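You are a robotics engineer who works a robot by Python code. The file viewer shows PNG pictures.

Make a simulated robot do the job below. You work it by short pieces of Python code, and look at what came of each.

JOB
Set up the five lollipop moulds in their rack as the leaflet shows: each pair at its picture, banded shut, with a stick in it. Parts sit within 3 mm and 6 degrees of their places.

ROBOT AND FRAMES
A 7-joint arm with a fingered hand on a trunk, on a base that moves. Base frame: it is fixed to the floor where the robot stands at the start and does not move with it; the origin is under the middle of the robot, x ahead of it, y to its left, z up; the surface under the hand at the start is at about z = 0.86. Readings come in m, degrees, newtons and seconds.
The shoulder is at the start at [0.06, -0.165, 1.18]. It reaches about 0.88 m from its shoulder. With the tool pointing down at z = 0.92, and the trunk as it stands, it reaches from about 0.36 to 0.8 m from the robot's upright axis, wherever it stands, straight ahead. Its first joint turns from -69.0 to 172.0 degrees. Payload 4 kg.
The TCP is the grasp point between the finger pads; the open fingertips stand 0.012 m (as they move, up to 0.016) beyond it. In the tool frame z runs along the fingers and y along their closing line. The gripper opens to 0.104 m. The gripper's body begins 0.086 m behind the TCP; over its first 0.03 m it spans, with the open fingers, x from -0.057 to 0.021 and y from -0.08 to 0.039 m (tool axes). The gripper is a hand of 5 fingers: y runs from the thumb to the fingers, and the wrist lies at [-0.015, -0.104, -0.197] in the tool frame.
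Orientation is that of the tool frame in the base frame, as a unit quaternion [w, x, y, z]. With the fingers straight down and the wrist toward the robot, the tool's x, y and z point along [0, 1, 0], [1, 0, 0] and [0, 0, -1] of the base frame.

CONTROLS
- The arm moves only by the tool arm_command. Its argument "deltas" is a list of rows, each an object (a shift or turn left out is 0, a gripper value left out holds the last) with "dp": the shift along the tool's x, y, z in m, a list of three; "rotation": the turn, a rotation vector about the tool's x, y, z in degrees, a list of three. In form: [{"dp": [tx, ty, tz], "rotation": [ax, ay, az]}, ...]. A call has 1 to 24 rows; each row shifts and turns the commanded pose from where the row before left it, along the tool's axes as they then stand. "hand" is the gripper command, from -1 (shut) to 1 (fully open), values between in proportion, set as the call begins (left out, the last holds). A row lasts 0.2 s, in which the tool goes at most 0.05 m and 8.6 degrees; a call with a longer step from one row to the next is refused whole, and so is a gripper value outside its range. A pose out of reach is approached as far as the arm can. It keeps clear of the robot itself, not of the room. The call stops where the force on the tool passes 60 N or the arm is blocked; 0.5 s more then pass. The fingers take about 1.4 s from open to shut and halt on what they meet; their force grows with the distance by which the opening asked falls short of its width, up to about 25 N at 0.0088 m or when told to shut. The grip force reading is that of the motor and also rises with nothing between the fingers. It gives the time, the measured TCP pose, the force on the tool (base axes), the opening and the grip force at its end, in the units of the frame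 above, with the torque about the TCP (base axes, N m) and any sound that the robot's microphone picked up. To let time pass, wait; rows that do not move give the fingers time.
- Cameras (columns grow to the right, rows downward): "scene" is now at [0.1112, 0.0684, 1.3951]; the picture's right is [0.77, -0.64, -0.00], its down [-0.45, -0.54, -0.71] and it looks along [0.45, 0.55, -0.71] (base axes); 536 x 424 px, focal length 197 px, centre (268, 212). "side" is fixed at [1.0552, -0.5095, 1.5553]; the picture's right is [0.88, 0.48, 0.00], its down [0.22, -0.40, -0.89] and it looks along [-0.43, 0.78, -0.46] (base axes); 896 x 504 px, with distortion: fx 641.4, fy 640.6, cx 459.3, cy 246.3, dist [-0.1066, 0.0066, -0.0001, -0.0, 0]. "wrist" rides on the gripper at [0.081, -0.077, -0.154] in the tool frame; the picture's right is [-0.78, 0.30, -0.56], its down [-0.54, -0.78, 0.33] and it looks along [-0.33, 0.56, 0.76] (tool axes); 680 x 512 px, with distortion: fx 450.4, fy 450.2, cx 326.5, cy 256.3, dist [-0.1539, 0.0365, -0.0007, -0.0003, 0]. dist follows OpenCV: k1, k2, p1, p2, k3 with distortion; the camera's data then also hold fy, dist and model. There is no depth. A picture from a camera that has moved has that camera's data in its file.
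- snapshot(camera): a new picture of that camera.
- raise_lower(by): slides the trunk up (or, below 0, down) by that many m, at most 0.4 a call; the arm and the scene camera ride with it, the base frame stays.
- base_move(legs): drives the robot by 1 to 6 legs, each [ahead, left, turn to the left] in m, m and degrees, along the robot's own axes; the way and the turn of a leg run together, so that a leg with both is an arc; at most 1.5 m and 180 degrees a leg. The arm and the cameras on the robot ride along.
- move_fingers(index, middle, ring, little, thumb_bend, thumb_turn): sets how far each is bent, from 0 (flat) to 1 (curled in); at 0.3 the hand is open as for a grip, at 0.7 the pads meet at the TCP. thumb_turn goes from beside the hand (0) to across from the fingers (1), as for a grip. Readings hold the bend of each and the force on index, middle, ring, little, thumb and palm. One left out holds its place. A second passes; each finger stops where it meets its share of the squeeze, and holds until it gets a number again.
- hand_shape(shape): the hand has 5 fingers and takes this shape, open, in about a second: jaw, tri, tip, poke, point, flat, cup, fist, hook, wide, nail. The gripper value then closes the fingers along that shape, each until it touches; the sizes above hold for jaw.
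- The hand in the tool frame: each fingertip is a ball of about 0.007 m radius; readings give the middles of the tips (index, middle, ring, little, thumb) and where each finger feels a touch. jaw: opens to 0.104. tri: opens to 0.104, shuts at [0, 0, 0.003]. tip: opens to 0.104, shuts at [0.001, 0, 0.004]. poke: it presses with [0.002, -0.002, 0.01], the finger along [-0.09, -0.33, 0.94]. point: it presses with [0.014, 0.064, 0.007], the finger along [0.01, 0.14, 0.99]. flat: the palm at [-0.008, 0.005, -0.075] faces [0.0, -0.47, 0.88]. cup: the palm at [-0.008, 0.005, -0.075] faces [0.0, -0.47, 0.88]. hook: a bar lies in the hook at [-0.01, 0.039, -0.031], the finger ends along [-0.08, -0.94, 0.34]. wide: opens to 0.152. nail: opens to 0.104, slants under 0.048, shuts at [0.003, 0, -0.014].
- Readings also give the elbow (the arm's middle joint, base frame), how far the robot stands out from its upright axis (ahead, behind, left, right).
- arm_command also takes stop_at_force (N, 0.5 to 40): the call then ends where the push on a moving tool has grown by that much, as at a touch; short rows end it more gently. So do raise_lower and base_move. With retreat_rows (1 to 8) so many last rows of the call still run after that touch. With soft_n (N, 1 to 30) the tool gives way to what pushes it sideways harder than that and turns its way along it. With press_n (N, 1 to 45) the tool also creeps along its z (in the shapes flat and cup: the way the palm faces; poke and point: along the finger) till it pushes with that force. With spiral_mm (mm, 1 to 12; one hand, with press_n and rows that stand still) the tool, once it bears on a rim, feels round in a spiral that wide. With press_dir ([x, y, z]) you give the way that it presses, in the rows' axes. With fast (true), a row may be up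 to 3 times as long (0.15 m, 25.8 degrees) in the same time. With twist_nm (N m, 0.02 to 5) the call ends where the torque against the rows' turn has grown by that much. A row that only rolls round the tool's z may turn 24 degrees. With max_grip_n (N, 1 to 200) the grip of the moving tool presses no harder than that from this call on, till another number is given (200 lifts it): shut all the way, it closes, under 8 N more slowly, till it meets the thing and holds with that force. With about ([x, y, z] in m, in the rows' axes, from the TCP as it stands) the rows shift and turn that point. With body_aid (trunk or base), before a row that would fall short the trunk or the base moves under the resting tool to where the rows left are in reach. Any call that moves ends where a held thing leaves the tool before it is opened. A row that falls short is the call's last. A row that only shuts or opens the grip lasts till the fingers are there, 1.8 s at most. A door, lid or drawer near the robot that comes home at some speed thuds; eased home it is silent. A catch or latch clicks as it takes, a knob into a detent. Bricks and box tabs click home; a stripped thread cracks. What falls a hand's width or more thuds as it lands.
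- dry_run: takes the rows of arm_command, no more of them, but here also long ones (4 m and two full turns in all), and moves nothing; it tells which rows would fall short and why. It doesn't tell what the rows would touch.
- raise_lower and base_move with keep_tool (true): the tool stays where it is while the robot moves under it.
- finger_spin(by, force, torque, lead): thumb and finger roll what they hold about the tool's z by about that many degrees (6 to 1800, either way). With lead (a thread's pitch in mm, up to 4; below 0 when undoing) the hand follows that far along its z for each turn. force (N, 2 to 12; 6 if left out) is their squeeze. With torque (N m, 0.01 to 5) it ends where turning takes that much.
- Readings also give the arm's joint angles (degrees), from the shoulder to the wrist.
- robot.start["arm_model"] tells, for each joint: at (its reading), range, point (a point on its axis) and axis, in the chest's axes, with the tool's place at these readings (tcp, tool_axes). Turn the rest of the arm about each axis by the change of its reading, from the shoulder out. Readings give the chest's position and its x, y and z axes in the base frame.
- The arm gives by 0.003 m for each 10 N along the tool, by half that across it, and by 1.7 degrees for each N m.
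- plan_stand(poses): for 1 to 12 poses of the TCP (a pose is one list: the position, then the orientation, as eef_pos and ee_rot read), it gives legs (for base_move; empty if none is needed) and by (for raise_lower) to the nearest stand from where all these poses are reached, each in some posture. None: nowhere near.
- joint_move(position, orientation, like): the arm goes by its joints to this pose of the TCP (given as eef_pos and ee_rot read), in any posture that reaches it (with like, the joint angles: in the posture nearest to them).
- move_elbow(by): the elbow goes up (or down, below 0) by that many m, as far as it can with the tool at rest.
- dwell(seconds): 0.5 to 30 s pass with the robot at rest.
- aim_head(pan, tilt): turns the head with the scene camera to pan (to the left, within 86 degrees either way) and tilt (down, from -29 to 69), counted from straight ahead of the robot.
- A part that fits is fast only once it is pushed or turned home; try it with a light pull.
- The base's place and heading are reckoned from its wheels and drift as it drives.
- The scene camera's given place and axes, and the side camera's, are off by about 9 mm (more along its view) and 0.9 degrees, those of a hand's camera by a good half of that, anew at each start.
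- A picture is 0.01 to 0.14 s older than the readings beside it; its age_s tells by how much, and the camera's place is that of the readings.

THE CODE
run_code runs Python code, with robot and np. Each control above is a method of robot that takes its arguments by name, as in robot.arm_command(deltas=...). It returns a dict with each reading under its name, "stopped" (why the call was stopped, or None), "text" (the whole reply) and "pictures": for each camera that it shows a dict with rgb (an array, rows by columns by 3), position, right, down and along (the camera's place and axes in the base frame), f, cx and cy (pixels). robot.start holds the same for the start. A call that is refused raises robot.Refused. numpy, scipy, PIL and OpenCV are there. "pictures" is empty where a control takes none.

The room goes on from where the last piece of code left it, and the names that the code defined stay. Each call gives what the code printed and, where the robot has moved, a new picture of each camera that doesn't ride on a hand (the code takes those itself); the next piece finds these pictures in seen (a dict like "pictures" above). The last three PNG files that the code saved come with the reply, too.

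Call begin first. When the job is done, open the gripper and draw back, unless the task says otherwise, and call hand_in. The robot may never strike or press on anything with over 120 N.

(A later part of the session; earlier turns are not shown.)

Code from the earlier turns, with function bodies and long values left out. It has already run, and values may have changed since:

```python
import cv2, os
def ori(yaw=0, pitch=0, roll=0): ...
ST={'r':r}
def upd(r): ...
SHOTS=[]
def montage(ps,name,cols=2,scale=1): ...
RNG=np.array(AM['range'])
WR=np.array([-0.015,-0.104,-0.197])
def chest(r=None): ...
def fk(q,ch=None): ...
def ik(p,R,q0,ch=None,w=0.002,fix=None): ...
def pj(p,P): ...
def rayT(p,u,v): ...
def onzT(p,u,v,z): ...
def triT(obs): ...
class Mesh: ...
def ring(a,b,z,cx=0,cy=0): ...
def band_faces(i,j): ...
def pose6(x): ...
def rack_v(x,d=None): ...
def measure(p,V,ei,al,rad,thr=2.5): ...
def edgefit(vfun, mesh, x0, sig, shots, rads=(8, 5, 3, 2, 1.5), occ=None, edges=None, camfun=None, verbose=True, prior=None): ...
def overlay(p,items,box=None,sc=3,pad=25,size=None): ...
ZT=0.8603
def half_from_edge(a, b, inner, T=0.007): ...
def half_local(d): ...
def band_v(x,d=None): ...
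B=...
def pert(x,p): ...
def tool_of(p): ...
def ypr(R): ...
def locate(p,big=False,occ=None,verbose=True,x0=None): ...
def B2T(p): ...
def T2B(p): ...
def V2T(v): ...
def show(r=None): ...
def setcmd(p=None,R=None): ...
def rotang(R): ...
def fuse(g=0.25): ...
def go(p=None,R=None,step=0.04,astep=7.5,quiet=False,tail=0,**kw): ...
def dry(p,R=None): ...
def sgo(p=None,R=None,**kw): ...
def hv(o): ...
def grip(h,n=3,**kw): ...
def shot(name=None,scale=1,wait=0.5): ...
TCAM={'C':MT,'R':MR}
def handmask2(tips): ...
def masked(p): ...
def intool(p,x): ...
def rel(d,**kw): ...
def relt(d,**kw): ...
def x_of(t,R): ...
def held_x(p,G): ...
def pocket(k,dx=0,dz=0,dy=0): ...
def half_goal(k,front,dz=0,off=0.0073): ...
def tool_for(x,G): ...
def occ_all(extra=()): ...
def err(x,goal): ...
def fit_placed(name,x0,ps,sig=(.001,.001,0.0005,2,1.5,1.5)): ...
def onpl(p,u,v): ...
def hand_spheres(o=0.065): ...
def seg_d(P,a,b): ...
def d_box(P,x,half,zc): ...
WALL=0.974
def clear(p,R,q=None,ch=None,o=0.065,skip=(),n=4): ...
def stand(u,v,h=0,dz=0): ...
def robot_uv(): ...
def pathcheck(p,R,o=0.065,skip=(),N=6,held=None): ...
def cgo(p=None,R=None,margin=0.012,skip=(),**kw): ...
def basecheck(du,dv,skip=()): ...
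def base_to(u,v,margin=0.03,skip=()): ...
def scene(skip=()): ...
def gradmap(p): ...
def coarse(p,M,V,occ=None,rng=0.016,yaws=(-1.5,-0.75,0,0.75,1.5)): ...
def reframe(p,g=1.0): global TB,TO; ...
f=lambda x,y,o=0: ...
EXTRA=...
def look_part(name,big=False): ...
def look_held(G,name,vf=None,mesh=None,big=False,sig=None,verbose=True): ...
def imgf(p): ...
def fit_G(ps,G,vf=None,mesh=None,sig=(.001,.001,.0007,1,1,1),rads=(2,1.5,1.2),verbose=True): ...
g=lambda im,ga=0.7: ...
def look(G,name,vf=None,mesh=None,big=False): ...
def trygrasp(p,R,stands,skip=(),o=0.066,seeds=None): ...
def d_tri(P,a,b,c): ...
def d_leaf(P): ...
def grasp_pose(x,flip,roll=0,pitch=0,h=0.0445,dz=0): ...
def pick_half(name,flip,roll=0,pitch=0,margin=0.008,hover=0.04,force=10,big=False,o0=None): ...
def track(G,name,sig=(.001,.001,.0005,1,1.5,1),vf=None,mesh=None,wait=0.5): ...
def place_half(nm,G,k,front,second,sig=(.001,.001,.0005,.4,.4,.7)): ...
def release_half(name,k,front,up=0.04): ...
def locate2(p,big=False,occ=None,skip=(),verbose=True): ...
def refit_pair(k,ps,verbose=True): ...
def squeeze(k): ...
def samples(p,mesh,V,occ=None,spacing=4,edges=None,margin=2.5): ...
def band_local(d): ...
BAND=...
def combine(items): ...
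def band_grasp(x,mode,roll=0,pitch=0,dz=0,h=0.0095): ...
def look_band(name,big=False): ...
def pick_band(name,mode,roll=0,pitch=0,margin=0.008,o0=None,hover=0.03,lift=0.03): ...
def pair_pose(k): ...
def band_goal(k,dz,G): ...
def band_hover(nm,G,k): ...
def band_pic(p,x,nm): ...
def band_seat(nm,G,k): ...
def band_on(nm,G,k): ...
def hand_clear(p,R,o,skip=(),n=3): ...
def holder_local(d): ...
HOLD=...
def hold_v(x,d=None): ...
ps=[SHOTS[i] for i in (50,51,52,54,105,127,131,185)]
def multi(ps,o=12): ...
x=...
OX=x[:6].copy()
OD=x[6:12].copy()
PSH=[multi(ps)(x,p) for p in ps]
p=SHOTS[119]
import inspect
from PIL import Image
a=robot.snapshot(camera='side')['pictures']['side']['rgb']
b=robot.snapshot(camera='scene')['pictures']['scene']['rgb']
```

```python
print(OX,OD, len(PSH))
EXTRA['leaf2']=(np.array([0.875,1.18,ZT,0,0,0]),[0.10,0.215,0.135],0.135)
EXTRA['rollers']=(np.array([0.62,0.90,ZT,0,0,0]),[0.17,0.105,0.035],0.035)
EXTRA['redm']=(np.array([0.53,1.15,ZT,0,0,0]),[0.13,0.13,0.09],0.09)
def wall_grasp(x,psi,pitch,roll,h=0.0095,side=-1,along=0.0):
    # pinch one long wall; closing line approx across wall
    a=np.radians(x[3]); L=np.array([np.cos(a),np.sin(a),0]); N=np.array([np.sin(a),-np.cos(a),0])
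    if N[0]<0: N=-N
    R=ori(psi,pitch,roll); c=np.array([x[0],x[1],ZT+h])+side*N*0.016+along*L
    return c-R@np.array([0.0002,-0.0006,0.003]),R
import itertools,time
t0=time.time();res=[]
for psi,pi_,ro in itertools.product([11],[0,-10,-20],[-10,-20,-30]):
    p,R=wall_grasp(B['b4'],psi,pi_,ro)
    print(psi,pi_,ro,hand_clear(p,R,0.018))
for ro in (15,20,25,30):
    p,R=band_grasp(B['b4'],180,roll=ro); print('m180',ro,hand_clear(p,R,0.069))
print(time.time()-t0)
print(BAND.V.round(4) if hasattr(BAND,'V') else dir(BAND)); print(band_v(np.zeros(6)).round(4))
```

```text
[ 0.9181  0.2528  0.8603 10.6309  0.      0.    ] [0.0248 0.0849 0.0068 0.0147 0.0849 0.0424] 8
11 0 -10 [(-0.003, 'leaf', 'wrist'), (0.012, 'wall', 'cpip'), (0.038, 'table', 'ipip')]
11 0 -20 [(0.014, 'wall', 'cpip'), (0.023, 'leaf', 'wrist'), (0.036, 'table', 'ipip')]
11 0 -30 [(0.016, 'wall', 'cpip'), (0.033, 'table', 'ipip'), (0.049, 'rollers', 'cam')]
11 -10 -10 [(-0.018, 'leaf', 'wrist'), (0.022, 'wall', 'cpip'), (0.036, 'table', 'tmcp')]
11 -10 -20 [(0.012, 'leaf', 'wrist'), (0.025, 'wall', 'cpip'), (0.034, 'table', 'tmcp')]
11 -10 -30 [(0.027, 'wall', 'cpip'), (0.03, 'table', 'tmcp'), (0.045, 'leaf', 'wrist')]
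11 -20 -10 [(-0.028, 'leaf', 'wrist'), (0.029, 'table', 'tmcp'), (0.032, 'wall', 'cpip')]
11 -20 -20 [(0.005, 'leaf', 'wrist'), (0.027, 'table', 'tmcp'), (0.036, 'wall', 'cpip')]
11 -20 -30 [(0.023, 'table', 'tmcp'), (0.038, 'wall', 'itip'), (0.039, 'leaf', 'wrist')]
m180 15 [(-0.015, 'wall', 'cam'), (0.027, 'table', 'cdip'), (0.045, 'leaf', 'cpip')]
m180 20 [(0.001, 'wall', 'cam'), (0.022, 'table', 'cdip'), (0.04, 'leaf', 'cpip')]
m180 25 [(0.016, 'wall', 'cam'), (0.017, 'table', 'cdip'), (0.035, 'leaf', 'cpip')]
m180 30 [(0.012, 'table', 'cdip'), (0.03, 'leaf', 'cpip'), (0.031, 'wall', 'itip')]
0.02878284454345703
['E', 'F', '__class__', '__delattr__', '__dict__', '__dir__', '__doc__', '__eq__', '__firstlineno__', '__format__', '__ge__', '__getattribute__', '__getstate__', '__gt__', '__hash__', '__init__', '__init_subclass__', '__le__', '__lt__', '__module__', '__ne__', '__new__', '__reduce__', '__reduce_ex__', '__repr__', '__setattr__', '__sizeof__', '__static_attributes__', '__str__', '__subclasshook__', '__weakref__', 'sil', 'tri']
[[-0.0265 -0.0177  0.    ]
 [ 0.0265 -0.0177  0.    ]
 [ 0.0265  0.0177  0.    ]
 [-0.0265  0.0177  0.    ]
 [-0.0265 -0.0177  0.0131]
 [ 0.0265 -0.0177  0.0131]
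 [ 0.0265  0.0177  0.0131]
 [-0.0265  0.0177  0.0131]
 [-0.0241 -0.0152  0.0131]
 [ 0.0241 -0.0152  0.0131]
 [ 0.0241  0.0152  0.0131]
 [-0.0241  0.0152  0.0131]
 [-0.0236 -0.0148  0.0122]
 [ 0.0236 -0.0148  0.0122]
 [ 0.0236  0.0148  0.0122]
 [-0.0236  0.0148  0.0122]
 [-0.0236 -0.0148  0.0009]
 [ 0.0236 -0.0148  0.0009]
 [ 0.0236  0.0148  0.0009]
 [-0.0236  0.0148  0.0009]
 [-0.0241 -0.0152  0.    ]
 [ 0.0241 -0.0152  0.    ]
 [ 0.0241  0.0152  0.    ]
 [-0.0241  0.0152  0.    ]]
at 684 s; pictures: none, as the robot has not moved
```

```python
res=[]
for psi,pi_,ro,al in itertools.product([-22,-30,-37,-45,-52],[0,-10,-15,-20,-25,-30,-35],[10,0,-10,-20,-25,-30,-35,-40],[0,0.008]):
    p,R=wall_grasp(B['b5'],psi,pi_,ro,along=al)
    c=hand_clear(p,R,0.018); res.append((c[0][0],psi,pi_,ro,al,c))
res.sort(key=lambda t:-t[0])
for r in res[:12]: print(r)
stands=[(u,v,0,dz) for u,v in [(0.19,0.75),(0.19,0.85),(0.19,0.95),(0.19,1.05),(0.30,1.10),(0.30,1.17)] for dz in (0,-0.1,0.1)]
t0=time.time()
for a in [(-37,-20,-25),(-37,-20,-30),(-45,-20,-25)]:
    p,R=wall_grasp(B['b5'],*a); print(a,trygrasp(p,R,stands,o=0.018))
p,R=wall_grasp(B['b4'],11,-10,-30); print(trygrasp(p,R,stands,o=0.018)); print(time.time()-t0)
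print(RNG, ST['r']['joint angles'])
```

```text
(0.021, -37, -15, -30, 0, [(0.021, 'wall', 'iprox'), (0.024, 'leaf', 'palm2'), (0.027, 'table', 'tmcp')])
(0.021, -37, -20, -35, 0, [(0.021, 'table', 'tmcp'), (0.022, 'wall', 'iprox'), (0.027, 'leaf', 'palm2')])
(0.02, -30, -15, -35, 0, [(0.02, 'leaf', 'palm2'), (0.02, 'wall', 'iprox'), (0.024, 'table', 'tmcp')])
(0.02, -30, -20, -35, 0.008, [(0.02, 'wall', 'iprox'), (0.021, 'leaf', 'palm2'), (0.021, 'table', 'tmcp')])
(0.02, -37, -10, -25, 0, [(0.02, 'wall', 'iprox'), (0.021, 'leaf', 'wrist'), (0.032, 'table', 'tmcp')])
(0.02, -37, -15, -25, 0.008, [(0.02, 'wall', 'iprox'), (0.022, 'leaf', 'palm2'), (0.029, 'table', 'tmcp')])
(0.02, -37, -20, -30, 0.008, [(0.02, 'wall', 'iprox'), (0.023, 'table', 'tmcp'), (0.025, 'leaf', 'palm2')])
(0.019, -30, -10, -30, 0, [(0.019, 'wall', 'iprox'), (0.02, 'leaf', 'wrist'), (0.03, 'table', 'tmcp')])
(0.019, -30, -15, -30, 0.008, [(0.019, 'leaf', 'palm2'), (0.019, 'wall', 'iprox'), (0.027, 'table', 'tmcp')])
(0.019, -37, -25, -30, 0.008, [(0.019, 'table', 'tmcp'), (0.02, 'leaf', 'palm2'), (0.025, 'wall', 'iprox')])
(0.019, -45, -15, -20, 0, [(0.019, 'leaf', 'palm2'), (0.021, 'wall', 'cam'), (0.03, 'table', 'tmcp')])
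(0.019, -45, -20, -20, 0.008, [(0.019, 'leaf', 'palm2'), (0.021, 'wall', 'cam'), (0.027, 'table', 'tmcp')])
(-37, -20, -25) [([(-0.004, 'table', 'ttip'), (-0.002, 'leaf', 'fore')], (0.19, 0.95, 0, 0.1), array([  71.,   29., -128.,   23.,   47.,  -41.,   81.])), ([(-0.004, 'table', 'ttip'), (-0.001, 'leaf', 'fore')], (0.19, 0.95, 0, 0.1), array([  73.,   27., -142.,   23.,   58.,  -39.,   84.]))]
(-37, -20, -30) [([(-0.004, 'table', 'ttip'), (-0.003, 'leaf', 'fore')], (0.19, 0.85, 0, 0.1), array([  79.,   20., -145.,   37.,   56.,  -56.,   91.])), ([(-0.004, 'table', 'ttip'), (0.004, 'leaf', 'fore')], (0.19, 0.95, 0, 0), array([  87.,   36., -130.,   43.,   44.,  -55.,   77.]))]
(-45, -20, -25) [([(-0.004, 'table', 'ttip'), (-0.003, 'leaf', 'fore')], (0.19, 0.85, 0, 0.1), array([  77.,   19., -143.,   32.,   60.,  -57.,   92.])), ([(-0.004, 'table', 'ttip'), (0.004, 'leaf', 'fore')], (0.19, 0.95, 0, 0), array([  85.,   34., -128.,   39.,   49.,  -57.,   78.]))]
[([(-0.001, 'table', 'ttip'), (0.02, 'leaf', 'fore')], (0.19, 0.75, 0, 0), array([  88.,   30., -114.,   81.,   30.,  -59.,   63.])), ([(-0.001, 'table', 'ttip'), (0.025, 'leaf', 'fore')], (0.19, 0.75, 0, 0), array([  96.,   26., -128.,   81.,   35.,  -55.,   72.]))]
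28.37190270423889
[[ -66.  170.]
 [ -23.  147.]
 [-147.  147.]
 [   2.  144.]
 [-164.  164.]
 [-115.  115.]
 [-172.  172.]] [88.1, 85.7, -94.6, 121.5, 77.1, -43.2, 45.3]
at 684 s; pictures: none, as the robot has not moved
```

```python
def tg(p,R,stands,o=0.018,skip=('table',),seeds=None,n=4):
    out=[]
    for st in stands:
        ch=stand(*st)
        if np.linalg.norm(ch[0]+ch[1]@np.array([0.055,-0.165,0])-(p+R@WR))>0.72: continue
        for q0 in seeds or ([90,35,-110,50,40,-60,70],):
            qq,e=ik(p,R,q0,ch)
            if e<0.5:
                c,rad,nm=None,None,None
                pts=fk(qq,ch)[2]
                out.append((clear(p,R,qq,ch,o,skip,n=2),armclear(qq,ch),st,qq.round(),pts[3].round(2)))
    return sorted(out,key=lambda t:-t[1][0])[:n]
def armclear(q,ch):
    p,R,pts=fk(q,ch); w=p+R@WR; e=pts[3]; sh=pts[1]
    P=np.array([e]+[e+(w-e)*a for a in (.2,.35,.5,.65,.8)]+[sh+(e-sh)*a for a in (.3,.5,.7)]); rad=np.r_[0.075,0.05,0.048,0.042,0.042,0.042,0.055,0.055,0.055]
    D={'leaf':d_leaf(P),'wall':WALL-0.015*(P[:,1]+0.046)-P[:,0],'table':np.where(P[:,0]>0.33,P[:,2]-ZT,1)}
    for k,(x,h,zc) in EXTRA.items(): D[k]=d_box(P,x,h,zc)
    return min((round(float((d-rad).min()),3),k) for k,d in D.items())
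stands=[(u,v,h,dz) for u,v in [(0.19,0.90),(0.19,0.97),(0.19,1.03),(0.26,1.07),(0.32,1.08),(0.32,1.13)] for dz in (0,-0.08) for h in (0,)]
t0=time.time()
for a in [(-37,-15,-30),(-37,-20,-35)]:
    p,R=wall_grasp(B['b5'],*a); print(a,(p+R@WR).round(3))
    for r in tg(p,R,stands,n=8): print('  ',r)
print(time.time()-t0)
print({k:v for k,v in ST['r'].items() if k not in('text','pictures')})
```

```text
(-37, -15, -30) [0.828 0.57  1.018]
   ([(0.016, 'leaf', 'fore'), (0.021, 'wall', 'iprox')], (0.016, 'leaf'), (0.19, 1.03, 0, -0.08), array([  86.,   39., -108.,   26.,   48.,  -50.,   45.]), array([0.53, 0.67, 1.08]))
   ([(0.015, 'leaf', 'fore'), (0.021, 'wall', 'iprox')], (0.015, 'leaf'), (0.32, 1.13, 0, 0), array([  83.,   62., -117.,   49.,   38.,  -42.,   61.]), array([0.56, 0.67, 1.15]))
   ([(0.013, 'leaf', 'fore'), (0.021, 'wall', 'iprox')], (0.013, 'leaf'), (0.32, 1.13, 0, -0.08), array([  94.,   67., -114.,   56.,   40.,  -49.,   51.]), array([0.53, 0.66, 1.1 ]))
   ([(0.01, 'leaf', 'fore'), (0.021, 'wall', 'iprox')], (0.01, 'leaf'), (0.26, 1.07, 0, 0), array([  82.,   52., -115.,   43.,   41.,  -47.,   61.]), array([0.54, 0.65, 1.14]))
   ([(0.008, 'leaf', 'fore'), (0.021, 'wall', 'iprox')], (0.008, 'leaf'), (0.26, 1.07, 0, -0.08), array([  92.,   57., -114.,   51.,   42.,  -54.,   54.]), array([0.52, 0.63, 1.1 ]))
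   ([(0.004, 'leaf', 'fore'), (0.021, 'wall', 'iprox')], (0.004, 'leaf'), (0.19, 0.97, 0, 0), array([  81.,   37., -112.,   34.,   43.,  -54.,   61.]), array([0.53, 0.62, 1.13]))
   ([(0.004, 'leaf', 'fore'), (0.021, 'wall', 'iprox')], (0.004, 'leaf'), (0.32, 1.08, 0, 0), array([  86.,   64., -117.,   62.,   33.,  -51.,   68.]), array([0.54, 0.62, 1.16]))
   ([(0.0, 'leaf', 'fore'), (0.021, 'wall', 'iprox')], (0.0, 'leaf'), (0.32, 1.08, 0, -0.08), array([  95.,   69., -114.,   68.,   36.,  -58.,   57.]), array([0.52, 0.61, 1.11]))
(-37, -20, -35) [0.83  0.588 0.997]
   ([(0.022, 'wall', 'iprox'), (0.027, 'leaf', 'palm2')], (0.034, 'leaf'), (0.32, 1.13, 0, 0), array([  82.,   61., -119.,   51.,   28.,  -47.,   72.]), array([0.56, 0.68, 1.15]))
   ([(0.022, 'wall', 'iprox'), (0.027, 'leaf', 'palm2')], (0.032, 'leaf'), (0.19, 1.03, 0, -0.08), array([  86.,   38., -113.,   29.,   40.,  -53.,   55.]), array([0.53, 0.67, 1.07]))
   ([(0.022, 'wall', 'iprox'), (0.027, 'leaf', 'palm2')], (0.029, 'leaf'), (0.32, 1.13, 0, -0.08), array([  93.,   66., -117.,   59.,   30.,  -53.,   61.]), array([0.53, 0.66, 1.1 ]))
   ([(0.022, 'wall', 'iprox'), (0.027, 'leaf', 'palm2')], (0.027, 'leaf'), (0.26, 1.07, 0, 0), array([  81.,   50., -118.,   44.,   32.,  -51.,   71.]), array([0.55, 0.66, 1.14]))
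   ([(0.02, 'leaf', 'fore'), (0.022, 'wall', 'iprox')], (0.02, 'leaf'), (0.26, 1.07, 0, -0.08), array([  92.,   56., -117.,   54.,   33.,  -57.,   62.]), array([0.53, 0.64, 1.1 ]))
   ([(0.018, 'leaf', 'fore'), (0.022, 'wall', 'iprox')], (0.018, 'leaf'), (0.19, 0.97, 0, 0), array([  79.,   34., -115.,   33.,   37.,  -57.,   68.]), array([0.54, 0.63, 1.12]))
   ([(0.015, 'leaf', 'fore'), (0.022, 'wall', 'iprox')], (0.015, 'leaf'), (0.32, 1.08, 0, 0), array([  85.,   62., -119.,   63.,   25.,  -57.,   76.]), array([0.55, 0.62, 1.16]))
   ([(0.011, 'leaf', 'fore'), (0.022, 'wall', 'iprox')], (0.011, 'leaf'), (0.32, 1.08, 0, -0.08), array([  94.,   68., -116.,   70.,   27.,  -62.,   65.]), array([0.53, 0.61, 1.1 ]))
2.4681167602539062
{'stopped': None, 'time_s': 683.9, 'eef_pos': [0.4047, 0.3089, 0.9687], 'ee_rot': [-0.144, 0.561, 0.809, 0.106], 'ft_force': [-0.1, -0.2, 0.4], 'mean force': [-0.03, -0.36, -0.29], 'torque': [0.04, 0.0, -0.02], 'opening': 0.048, 'grasp_force': 0.1, 'shape': 'tip', 'bend': [0.51, 0.93, 0.95, 0.96, 0.52, 1.0], 'finger forces': [0.0, 0.1, 0.0, 0.1, 0.1, 0.0], 'fingertips': [[0.0, 0.0309, 0.0043], [-0.0094, -0.0039, -0.0475], [-0.0253, -0.0072, -0.0551], [-0.0369, -0.0087, -0.0623], [-0.0008, -0.0331, 0.0036]], 'joint angles': [88.1, 85.7, -94.6, 121.5, 77.1, -43.2, 45.3], 'elbow': [0.1295, -0.0528, 1.1814], 'trunk travel left (down, up)': [-0.68, 0.23], 'robot x, y, heading': [-0.128, 0.394, 18.5], 'stands out': [0.532, 0.24, 0.24, 0.574], 'chest position': [-0.1271, 0.389, 1.1851], 'chest axes': [[0.9475, 0.3198, -0.0015], [-0.3198, 0.9475, 0.0037], [0.0026, -0.003, 1.0]], 'head pan, tilt': [-5.0, 45.0]}
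at 684 s; pictures: none, as the robot has not moved
```

```python
cgo([0.47,0.20,1.04],ori(0,0,0),step=0.03)
r=upd(robot.hand_shape(shape='poke')); setcmd(); print(r['fingertips'],r['bend'],r['opening'])
p=shot()
s=robot.snapshot(camera='side')['pictures']['side']['rgb']
montage([p['rgb'],cv2.resize(s[120:290,240:460],None,fx=3,fy=3,interpolation=cv2.INTER_CUBIC)],'a.png')
```

```text
clear ((0.053, 'pur2', 'itip'), np.float64(0.33))
t 685.6 stop None p [0.4711 0.2008 1.0394] ypr [-0.1  0.   0. ] F [1.1 0.6 0. ] open 0.048 gf 0.2 ff 0.0 0.1 J [99, 73, -89, 132, 66, -76, 61]
[[0.0021, 0.0059, 0.0051], [-0.0088, -0.0031, -0.0426], [-0.025, -0.0073, -0.049], [-0.037, -0.0089, -0.0547], [0.0123, 0.0012, -0.0369]] [0.66, 0.9, 0.91, 0.92, 1.0, 0.93] 0.0002
shot 192
at 688 s; pictures: scene, side, a.png
```

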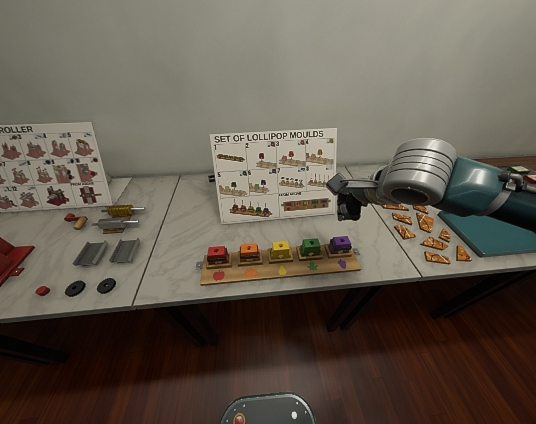

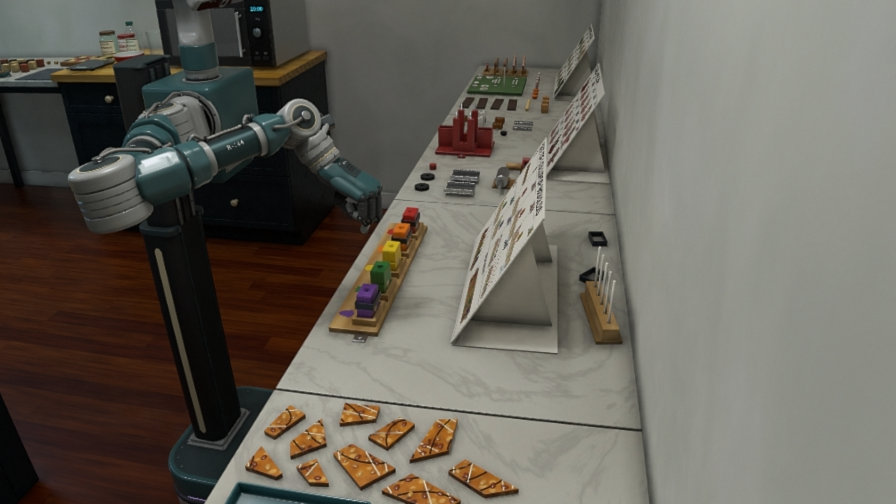

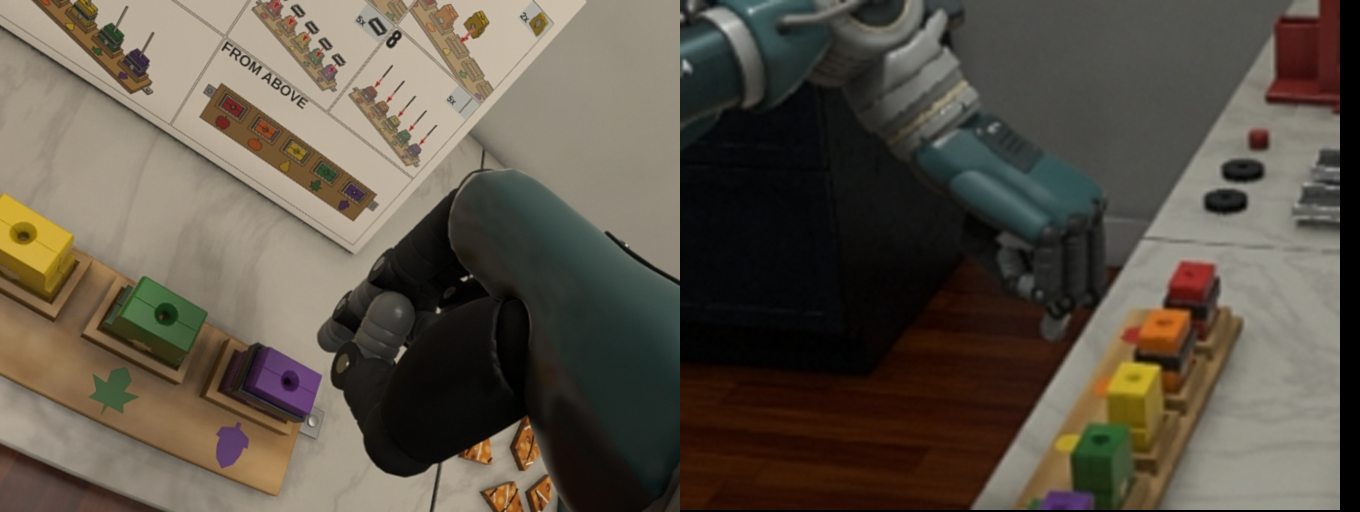

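```python
tt=np.array(ST['r']['fingertips'][4])
def tray(px): 
    d=rayT(TCAM,px); return d
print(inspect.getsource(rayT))
def on_ray(px,ref,L):
    o=rayT(TCAM,np.array(px,float)); 
    d=np.array(o[1] if isinstance(o,tuple) else o).reshape(-1); d/=np.linalg.norm(d)
    s=np.linspace(0.08,0.2,241); P=TCAM['C']+s[:,None]*d; e=np.linalg.norm(P-ref,axis=1)
    i=np.where(np.diff(np.sign(e-L)))[0]; return P[i].round(4),e.min()
print(pj(TCAM,tt))
print(on_ray((356,368),tt,0.024)); print(on_ray((395,440),tt,0.04))
```

```text
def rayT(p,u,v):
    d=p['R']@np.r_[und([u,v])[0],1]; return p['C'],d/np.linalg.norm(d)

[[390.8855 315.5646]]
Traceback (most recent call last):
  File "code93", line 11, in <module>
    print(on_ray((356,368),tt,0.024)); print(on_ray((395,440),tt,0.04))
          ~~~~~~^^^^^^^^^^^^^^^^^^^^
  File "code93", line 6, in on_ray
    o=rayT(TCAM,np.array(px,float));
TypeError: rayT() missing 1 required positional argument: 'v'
at 688 s; pictures: none, as the robot has not moved
```

```python
def on_ray(px,ref,L):
    o,d=rayT(TCAM,*px)
    s=np.linspace(0.08,0.2,241); P=o+s[:,None]*d; e=np.linalg.norm(P-ref,axis=1)
    i=np.where(np.diff(np.sign(e-L)))[0]; return P[i].round(4),e.min()
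print(on_ray((356,368),tt,0.022)); print(on_ray((400,435),np.array([0.015,-0.018,-0.03]),0.032))
_hs_tip=hand_spheres
SHAPE={'s':'poke'}
def hand_spheres(o=0.065):
    c,r,n=_hs_tip(o)
    if SHAPE['s']=='poke':
        c=c.copy(); r=r.copy()
        for k,v,rr in [('itip',(0.002,0.006,0.005),0.007),('idip',(0.003,0.014,-0.012),0.009),('ipip',(0.005,0.028,-0.036),0.011),('iprox',(0.006,0.027,-0.062),0.014),('ttip',(0.012,0.001,-0.037),0.009),('tip2',(0.014,-0.019,-0.032),0.011),('tmcp',(0.012,-0.04,-0.055),0.016)]:
            i=n.index(k); c[i]=v; r[i]=rr
    return c,r,n
ITIP=np.array([0.0021,0.0059,0.0051])
def poke_at(uv,psi,pitch,roll,h=0.0095):
    R=ori(psi,pitch,roll); return np.array([uv[0],uv[1],ZT+h])-R@ITIP,R
def pokeclear(p,R):
    c,rad,nm=hand_spheres(); P=p+c@R.T
    tb=np.where([a in('itip','idip') for a in nm],1,P[:,2]-ZT-rad)
    return sorted(clear(p,R,None,None,0.02,('table',),n=3)+[(round(float(tb.min()),3),'table',nm[int(tb.argmin())])])[:3]
res=[]
for psi,pi_,ro in itertools.product([-15,-22,-30,-37,-45,-52,-60,-70,-80],[0,-10,-15,-20,-25,-30,-35,-40],[20,10,0,-10,-20,-25,-30,-35,-40]):
    p,R=poke_at((0.9026,0.4055),psi,pi_,ro)
    c=pokeclear(p,R); res.append((c[0][0],psi,pi_,ro,(p+R@WR).round(3),c))
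res.sort(key=lambda t:-t[0])
for r in res[:20]: print(r)
```

```text
(array([[ 0.0105, -0.024 , -0.0342],
       [ 0.0054, -0.0204, -0.0264]]), np.float64(0.021419270974291332))
(array([], shape=(0, 3), dtype=float64), np.float64(0.033432678931252506))
(0.02, -37, -10, -25, array([0.832, 0.546, 1.038]), [(0.02, 'leaf', 'wrist'), (0.022, 'table', 'tip2'), (0.022, 'wall', 'imcp')])
(0.019, -37, -15, -25, array([0.821, 0.555, 1.025]), [(0.019, 'leaf', 'palm2'), (0.02, 'table', 'tip2'), (0.027, 'wall', 'iprox')])
(0.018, -30, -10, -30, array([0.824, 0.55 , 1.032]), [(0.018, 'leaf', 'wrist'), (0.02, 'table', 'tip2'), (0.022, 'wall', 'imcp')])
(0.017, -15, 0, -40, array([0.827, 0.547, 1.036]), [(0.017, 'leaf', 'wrist'), (0.018, 'wall', 'iprox'), (0.019, 'table', 'tip2')])
(0.017, -30, -10, -35, array([0.833, 0.563, 1.023]), [(0.017, 'table', 'tip2'), (0.018, 'wall', 'imcp'), (0.031, 'leaf', 'palm2')])
(0.017, -37, -10, -30, array([0.843, 0.559, 1.032]), [(0.017, 'wall', 'imcp'), (0.02, 'table', 'tip2'), (0.035, 'leaf', 'palm2')])
(0.017, -37, -15, -30, array([0.832, 0.567, 1.019]), [(0.017, 'table', 'tip2'), (0.022, 'wall', 'imcp'), (0.027, 'leaf', 'palm2')])
(0.016, -45, -15, -20, array([0.829, 0.554, 1.03 ]), [(0.016, 'wall', 'cam'), (0.022, 'table', 'tip2'), (0.023, 'leaf', 'palm2')])
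(0.016, -45, -20, -20, array([0.82 , 0.563, 1.016]), [(0.016, 'leaf', 'palm2'), (0.019, 'table', 'tip2'), (0.022, 'wall', 'cam')])
(0.015, -22, -10, -40, array([0.819, 0.565, 1.014]), [(0.015, 'table', 'tip2'), (0.021, 'wall', 'iprox'), (0.023, 'leaf', 'palm2')])
(0.015, -30, -15, -30, array([0.813, 0.557, 1.019]), [(0.015, 'leaf', 'palm2'), (0.017, 'table', 'tip2'), (0.027, 'wall', 'iprox')])
(0.015, -30, -15, -35, array([0.822, 0.57 , 1.011]), [(0.015, 'table', 'tip2'), (0.023, 'leaf', 'palm2'), (0.023, 'wall', 'iprox')])
(0.015, -37, 0, -20, array([0.847, 0.514, 1.066]), [(0.015, 'wall', 'imcp'), (0.016, 'leaf', 'wrist'), (0.029, 'table', 'tip2')])
(0.015, -37, -15, -35, array([0.843, 0.578, 1.011]), [(0.015, 'table', 'tip2'), (0.017, 'wall', 'cam'), (0.035, 'leaf', 'palm2')])
(0.015, -37, -20, -30, array([0.822, 0.574, 1.005]), [(0.015, 'table', 'tip2'), (0.02, 'leaf', 'palm2'), (0.027, 'wall', 'iprox')])
(0.014, -22, 0, -35, array([0.839, 0.541, 1.045]), [(0.014, 'wall', 'imcp'), (0.022, 'leaf', 'wrist'), (0.022, 'table', 'tip2')])
(0.014, -22, -10, -35, array([0.812, 0.552, 1.023]), [(0.014, 'leaf', 'wrist'), (0.017, 'table', 'tip2'), (0.024, 'wall', 'iprox')])
(0.014, -30, 0, -25, array([0.842, 0.521, 1.06 ]), [(0.014, 'wall', 'imcp'), (0.015, 'leaf', 'wrist'), (0.027, 'table', 'tip2')])
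(0.014, -30, -10, -40, array([0.842, 0.575, 1.014]), [(0.014, 'wall', 'imcp'), (0.015, 'table', 'tip2'), (0.037, 'leaf', 'palm2')])
(0.014, -45, -25, -25, array([0.825, 0.582, 0.996]), [(0.014, 'table', 'tip2'), (0.016, 'wall', 'cam'), (0.02, 'leaf', 'palm2')])
at 688 s; pictures: none, as the robot has not moved
```

```python
p5,R5=poke_at((0.9026,0.4055),-37,-17,-30); print(pokeclear(p5,R5),(p5+R5@WR).round(3))
stands=[(u,v,h,dz) for u,v in [(0.15,1.0),(0.19,1.03),(0.22,1.08),(0.26,1.10),(0.26,1.14),(0.28,1.18)] for dz in (0,-0.06,-0.12) for h in (0,20)]
for r in tg(p5,R5,stands,n=14): print('  ',r[1:])
r=upd(robot.aim_head(pan=50,tilt=55))
s=robot.snapshot(camera='scene')['pictures']['scene']; SC1=s
Image.fromarray(g(cv2.resize(s['rgb'],None,fx=2.5,fy=2.5,interpolation=cv2.INTER_CUBIC),0.55)).save('a.png')
```

```text
[(0.016, 'table', 'tip2'), (0.024, 'leaf', 'palm2'), (0.025, 'wall', 'imcp')] [0.828 0.57  1.013]
   ((0.037, 'leaf'), (0.28, 1.18, 20, -0.06), array([  77.,   78., -111.,   26.,   60.,  -29.,   38.]), array([0.59, 0.77, 1.1 ]))
   ((0.031, 'leaf'), (0.26, 1.14, 20, 0), array([  70.,   73., -114.,   28.,   54.,  -29.,   55.]), array([0.58, 0.74, 1.13]))
   ((0.031, 'leaf'), (0.26, 1.14, 0, -0.06), array([  81.,   47., -106.,   20.,   51.,  -36.,   38.]), array([0.56, 0.74, 1.08]))
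   ((0.028, 'leaf'), (0.26, 1.14, 0, -0.12), array([  90.,   52., -108.,   28.,   51.,  -42.,   36.]), array([0.55, 0.72, 1.06]))
   ((0.026, 'leaf'), (0.26, 1.14, 20, -0.06), array([  85.,   80., -115.,   38.,   48.,  -37.,   49.]), array([0.56, 0.72, 1.11]))
   ((0.026, 'leaf'), (0.26, 1.14, 20, -0.12), array([  95.,   84., -109.,   42.,   44.,  -44.,   38.]), array([0.54, 0.71, 1.06]))
   ((0.023, 'leaf'), (0.22, 1.08, 0, -0.06), array([  83.,   43., -108.,   23.,   48.,  -43.,   45.]), array([0.54, 0.7 , 1.08]))
   ((0.022, 'redm'), (0.28, 1.18, 0, -0.12), array([ 85.,  48., -99.,  11.,  57., -35.,  20.]), array([0.58, 0.78, 1.04]))
   ((0.02, 'leaf'), (0.22, 1.08, 20, 0), array([  76.,   70., -115.,   35.,   47.,  -38.,   62.]), array([0.56, 0.69, 1.14]))
   ((0.02, 'leaf'), (0.22, 1.08, 0, -0.12), array([  90.,   46., -109.,   30.,   48.,  -48.,   42.]), array([0.53, 0.68, 1.06]))
   ((0.02, 'leaf'), (0.26, 1.1, 0, 0), array([  79.,   49., -113.,   32.,   43.,  -40.,   57.]), array([0.55, 0.69, 1.13]))
   ((0.019, 'leaf'), (0.15, 1.0, 20, 0), array([  73.,   55., -108.,   20.,   50.,  -42.,   55.]), array([0.54, 0.68, 1.11]))
   ((0.018, 'leaf'), (0.19, 1.03, 0, -0.06), array([  83.,   37., -108.,   22.,   47.,  -47.,   48.]), array([0.53, 0.68, 1.08]))
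   ((0.018, 'leaf'), (0.26, 1.1, 20, 0), array([  79.,   79., -118.,   46.,   40.,  -39.,   67.]), array([0.56, 0.68, 1.16]))
at 689 s; pictures: scene, side, a.png
```

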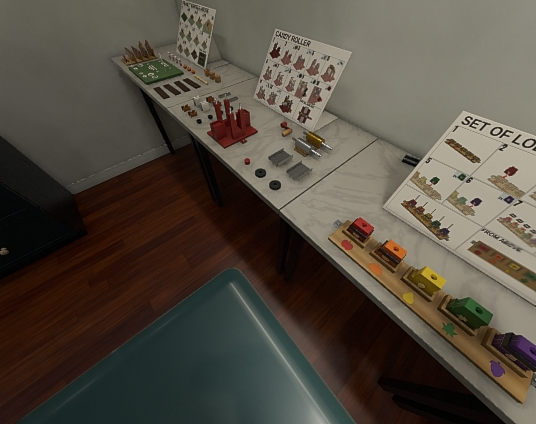

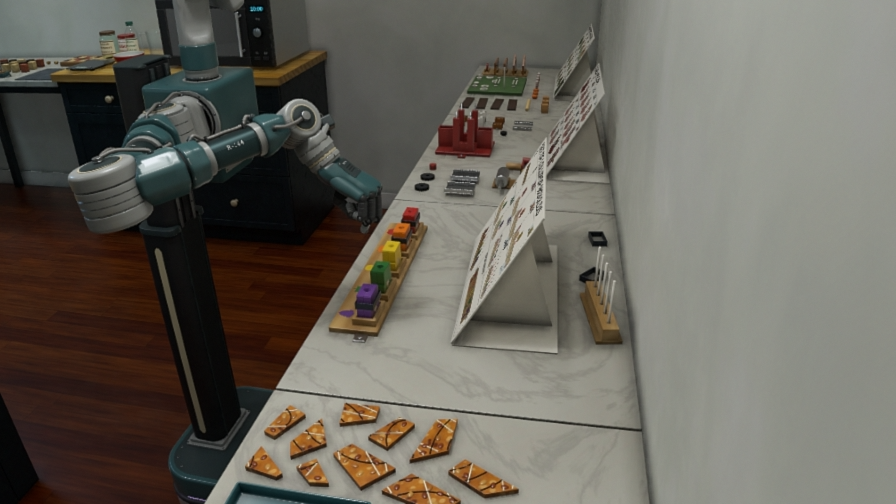

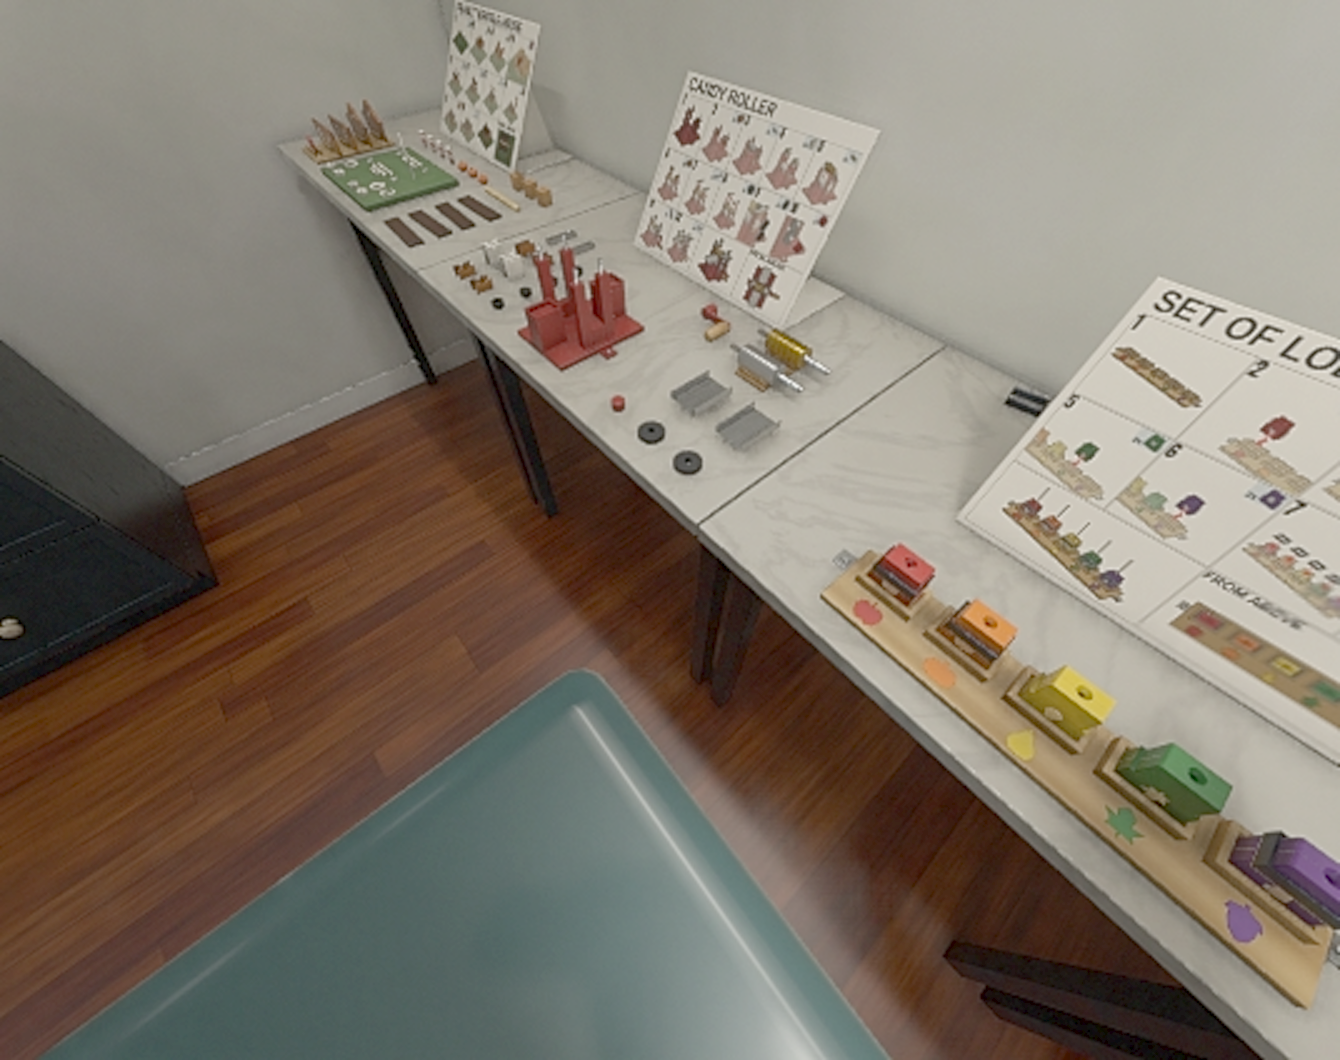

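```python
upd(robot.aim_head(pan=-30,tilt=45))
cgo([0.44,0.17,1.06],ori(-10,0,0),step=0.03)
base_to(0.04,0.86)
p=shot(); locate2(p,big=True); 
montage([g(overlay(p,[scene()],box=(0,0,680,512),sc=1.4))],'a.png',cols=1)
```

```text
clear ((0.108, 'pur1', 'itip'), np.float64(0.5))
t 692.8 stop None p [0.439  0.1687 1.0606] ypr [-10.    0.2  -0.1] F [-0.5 -0.  -0.6] open 0.0002 gf 0.0 ff 0.0 0.1 J [105, 78, -87, 136, 70, -85, 66]
  base clear (0.118, 'grn2', 'itip')
t 696.9 stop None p [0.4708 0.621  1.0594] ypr [-9.9  0.1 -0.2] F [-0.1  0.   0.1] open 0.0002 gf 0.0 ff 0.0 0.0 J [105, 78, -87, 136, 70, -85, 66]
  robot [ 0.0412  0.8654 -0.6027]
shot 193
  loc n 559 inl 0.77 med 0.29 d [-2.3  -9.03 -0.69] [ 0.03  0.02 -0.08] tool [0.4689 0.6124 1.0601] [-9.99  0.1  -0.18]
at 697 s; pictures: scene, side, a.png
```

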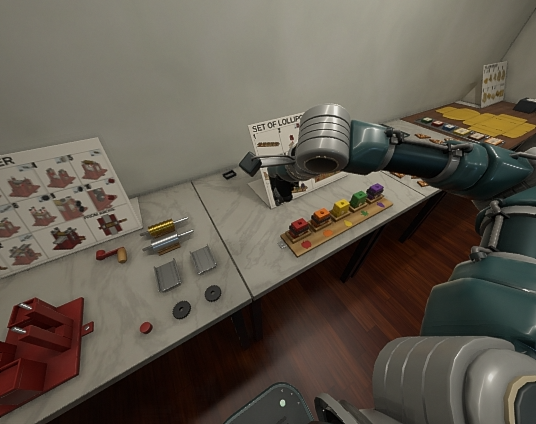

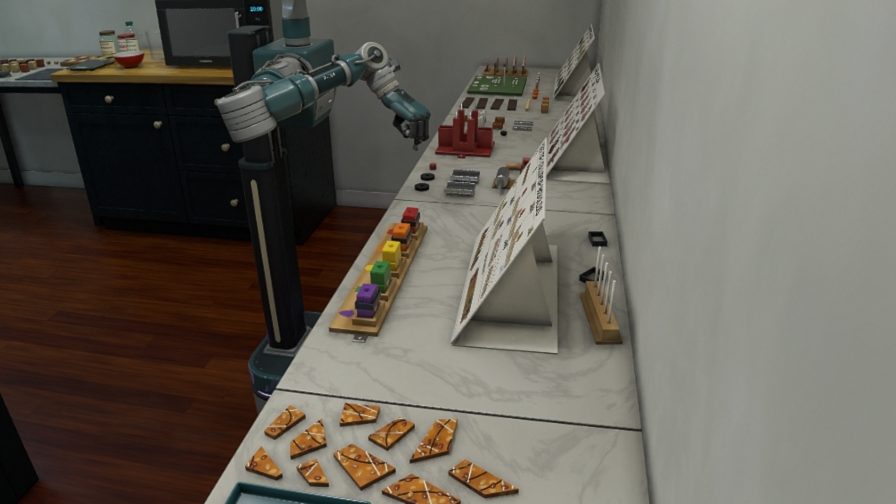

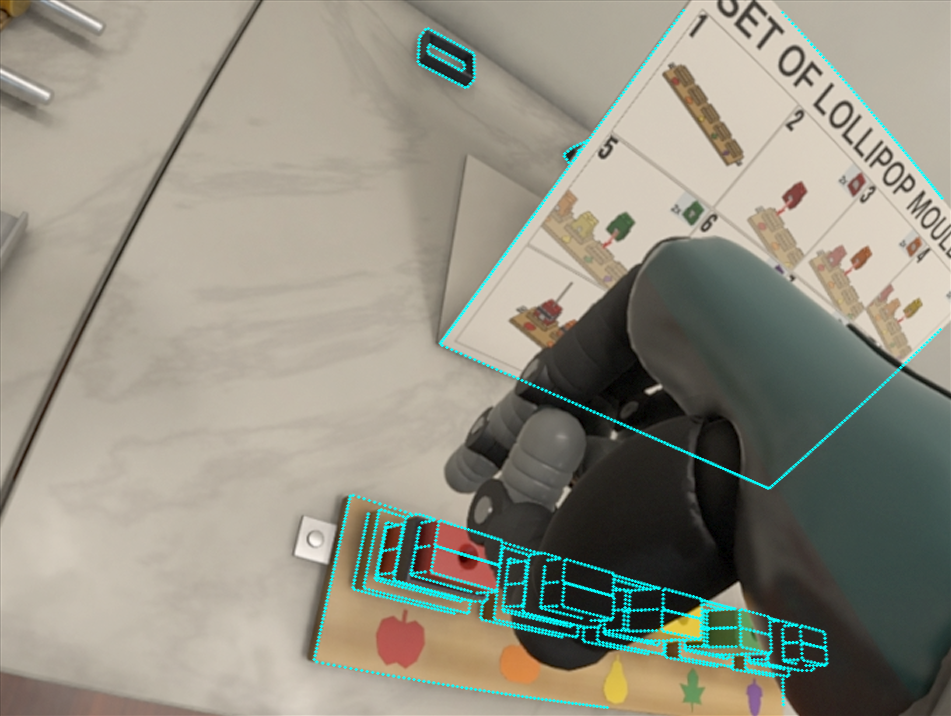

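```python
reframe(p)
_hm_tip=handmask2
def handmask2(tips):
    if SHAPE['s']!='poke': return _hm_tip(tips)
    m=np.ones((512,680),np.uint8)*255
    cv2.fillPoly(m,[np.array([(440,185),(470,163),(510,162),(560,190),(610,220),(680,265),(680,512),(520,512),(520,430),(450,462),(400,485),(362,465),(355,420),(328,385),(325,360),(312,345),(314,325),(340,285),(375,245)])],0)
    return m
base_to(0.04,1.12)
cgo([0.54,0.69,1.03],ori(-28,-17,-25),step=0.03,astep=5)
p=shot(); locate2(p,big=True); reframe(p)
print(robot_uv())
montage([g(overlay(p,[scene()],box=(0,0,680,512),sc=1.4))],'a.png',cols=1)
```

```text
base clear (0.118, 'rollers', 'itip')
t 700.7 stop None p [0.4703 0.8764 1.0607] ypr [-10.    0.1  -0.2] F [-0.1  0.1  0.1] open 0.0002 gf 0.1 ff 0.0 0.0 J [105, 78, -87, 136, 70, -85, 66]
  robot [ 0.0421  1.1216 -0.3856]
  clear ((0.105, 'rollers', 'itip'), np.float64(0.57))
t 702.8 stop None p [0.5387 0.6908 1.0307] ypr [-28.  -16.9 -25. ] F [-0.  -0.6 -0.6] open 0.0002 gf 0.0 ff 0.0 0.1 J [95, 78, -96, 121, 32, -92, 65]
shot 194
  loc n 458 inl 0.86 med 0.31 d [-1.3  -5.47 -0.9 ] [ 0.01 -0.03 -0.06] tool [0.5381 0.6859 1.0301] [-28.07 -16.9  -24.98]
(np.float64(0.0412695951509525), np.float64(1.1167106662569157), np.float64(-0.4494197513353342))
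at 703 s; pictures: scene, side, a.png
```

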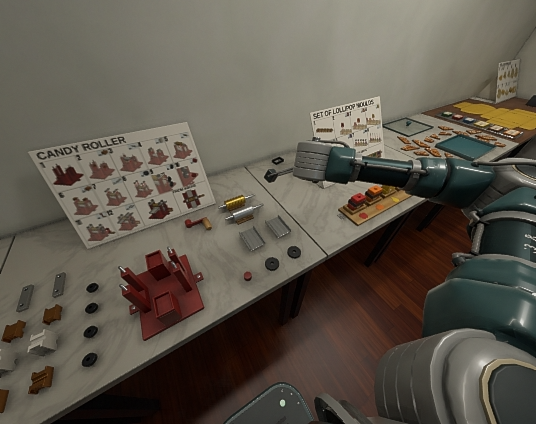

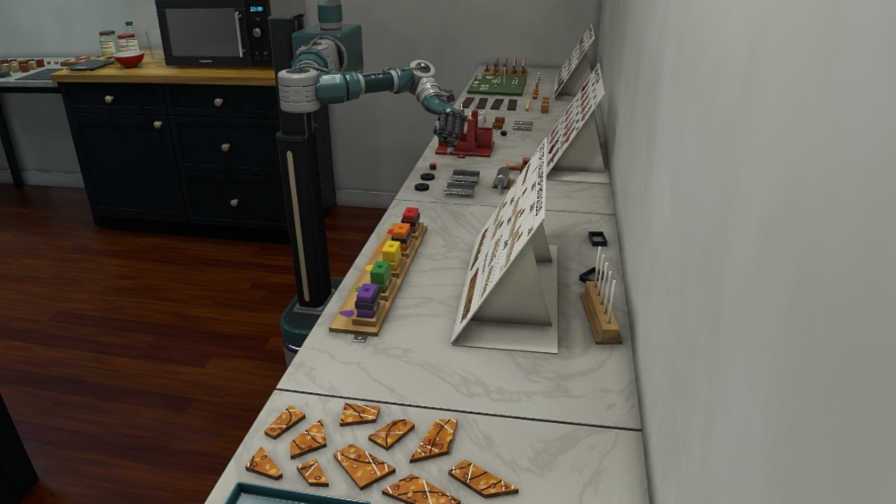

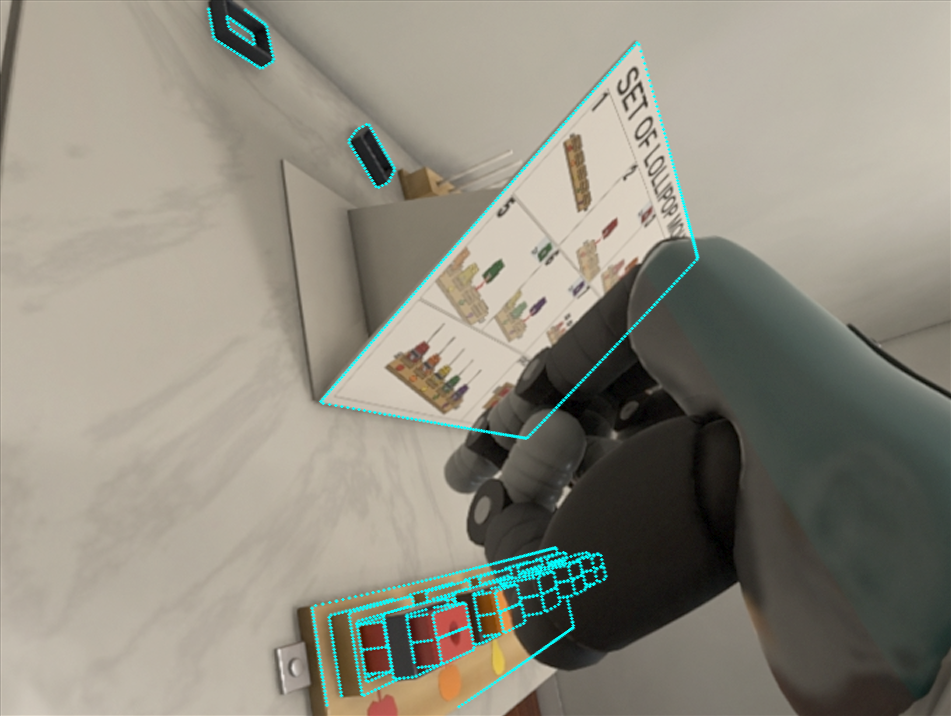

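```python
base_to(0.25,1.125)
print(ST['r']['stands out'])
cgo([0.62,0.70,1.00],step=0.03)
p=shot(); locate2(p,big=True); reframe(p)
print(robot_uv())
montage([g(overlay(p,[scene()],box=(0,0,680,512),sc=1.4))],'a.png',cols=1)
for a in [(-28,-17,-25),(-20,-20,-25),(-15,-20,-25),(-10,-20,-25),(-10,-15,-25)]:
    p4,R4=poke_at((0.9135,0.587),*a); q,e=ik(p4,R4,ST['r']['joint angles']); print(a,pokeclear(p4,R4),armclear(q,chest()),q.round(),round(e,2))
q,e=ik(p5,R5,ST['r']['joint angles']); print(armclear(q,chest()),q.round(),round(e,2)); print(dry(p5,R5))
```

```text
base clear (0.073, 'leaf2', 'cam')
t 706.5 stop None p [0.7477 0.6906 1.0301] ypr [-28.2 -16.9 -25. ] F [-0.   0.1 -0. ] open 0.0002 gf 0.0 ff 0.1 0.0 J [95, 78, -95, 121, 32, -92, 65]
  robot [ 0.2473  1.1262 -0.6494]
[0.546, 0.24, 0.24, 0.566]
  clear ((0.089, 'leaf2', 'cam'), np.float64(0.2))
t 708.1 stop None p [0.6208 0.7002 1.0002] ypr [-28.2 -16.9 -25.1] F [1.  0.8 1. ] open 0.0002 gf 0.0 ff 0.0 0.0 J [88, 96, -96, 144, 25, -95, 70]
shot 195
  loc n 195 inl 0.91 med 0.22 d [-3.17  1.1   0.1 ] [-0.01  0.02  0.29] tool [0.6176 0.7019 1.0003] [-27.92 -16.92 -25.  ]
(np.float64(0.24186347190061183), np.float64(1.1252881892280844), np.float64(-0.35543548010367587))
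(-28, -17, -25) [(0.019, 'table', 'tip2'), (0.019, 'wall', 'iprox'), (0.057, 'rollers', 'wrist')] (0.094, 'rollers') [ 77.  55. -97.  66.  25. -57.  66.] 0.0
(-20, -20, -25) [(0.017, 'table', 'tip2'), (0.025, 'wall', 'ipip'), (0.034, 'rollers', 'cam')] (0.098, 'rollers') [ 76.  59. -99.  70.  19. -49.  68.] 0.0
(-15, -20, -25) [(0.017, 'table', 'tip2'), (0.024, 'rollers', 'cam'), (0.026, 'wall', 'ipip')] (0.105, 'rollers') [ 76.  61. -99.  71.  18. -43.  67.] 0.0
(-10, -20, -25) [(0.017, 'table', 'tip2'), (0.019, 'rollers', 'cam'), (0.028, 'wall', 'ipip')] (0.098, 'leaf') [  76.   63. -100.   72.   18.  -37.   64.] 0.0
(-10, -15, -25) [(0.02, 'table', 'tip2'), (0.024, 'wall', 'ipip'), (0.028, 'rollers', 'cam')] (0.096, 'leaf') [  78.   62. -100.   69.   29.  -38.   53.] 0.0
(0.032, 'leaf') [ 71.  38. -79.   7.  29. -29.  39.] 8.03
would fall short: row 5 (row 5: the arm is stretched; short by 0.012 m and 0.0 degrees; the last pose is in reach with the trunk moved by -0.05 m; with body_aid the robot looks for a place from which the rows are in reach)
fingertips at the last pose, as now bent (base frame): [[0.717, 0.694, 0.87], [0.704, 0.715, 0.915], [0.694, 0.707, 0.929], [0.686, 0.703, 0.94], [0.711, 0.723, 0.904]]
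at 709 s; pictures: scene, side, a.png
```

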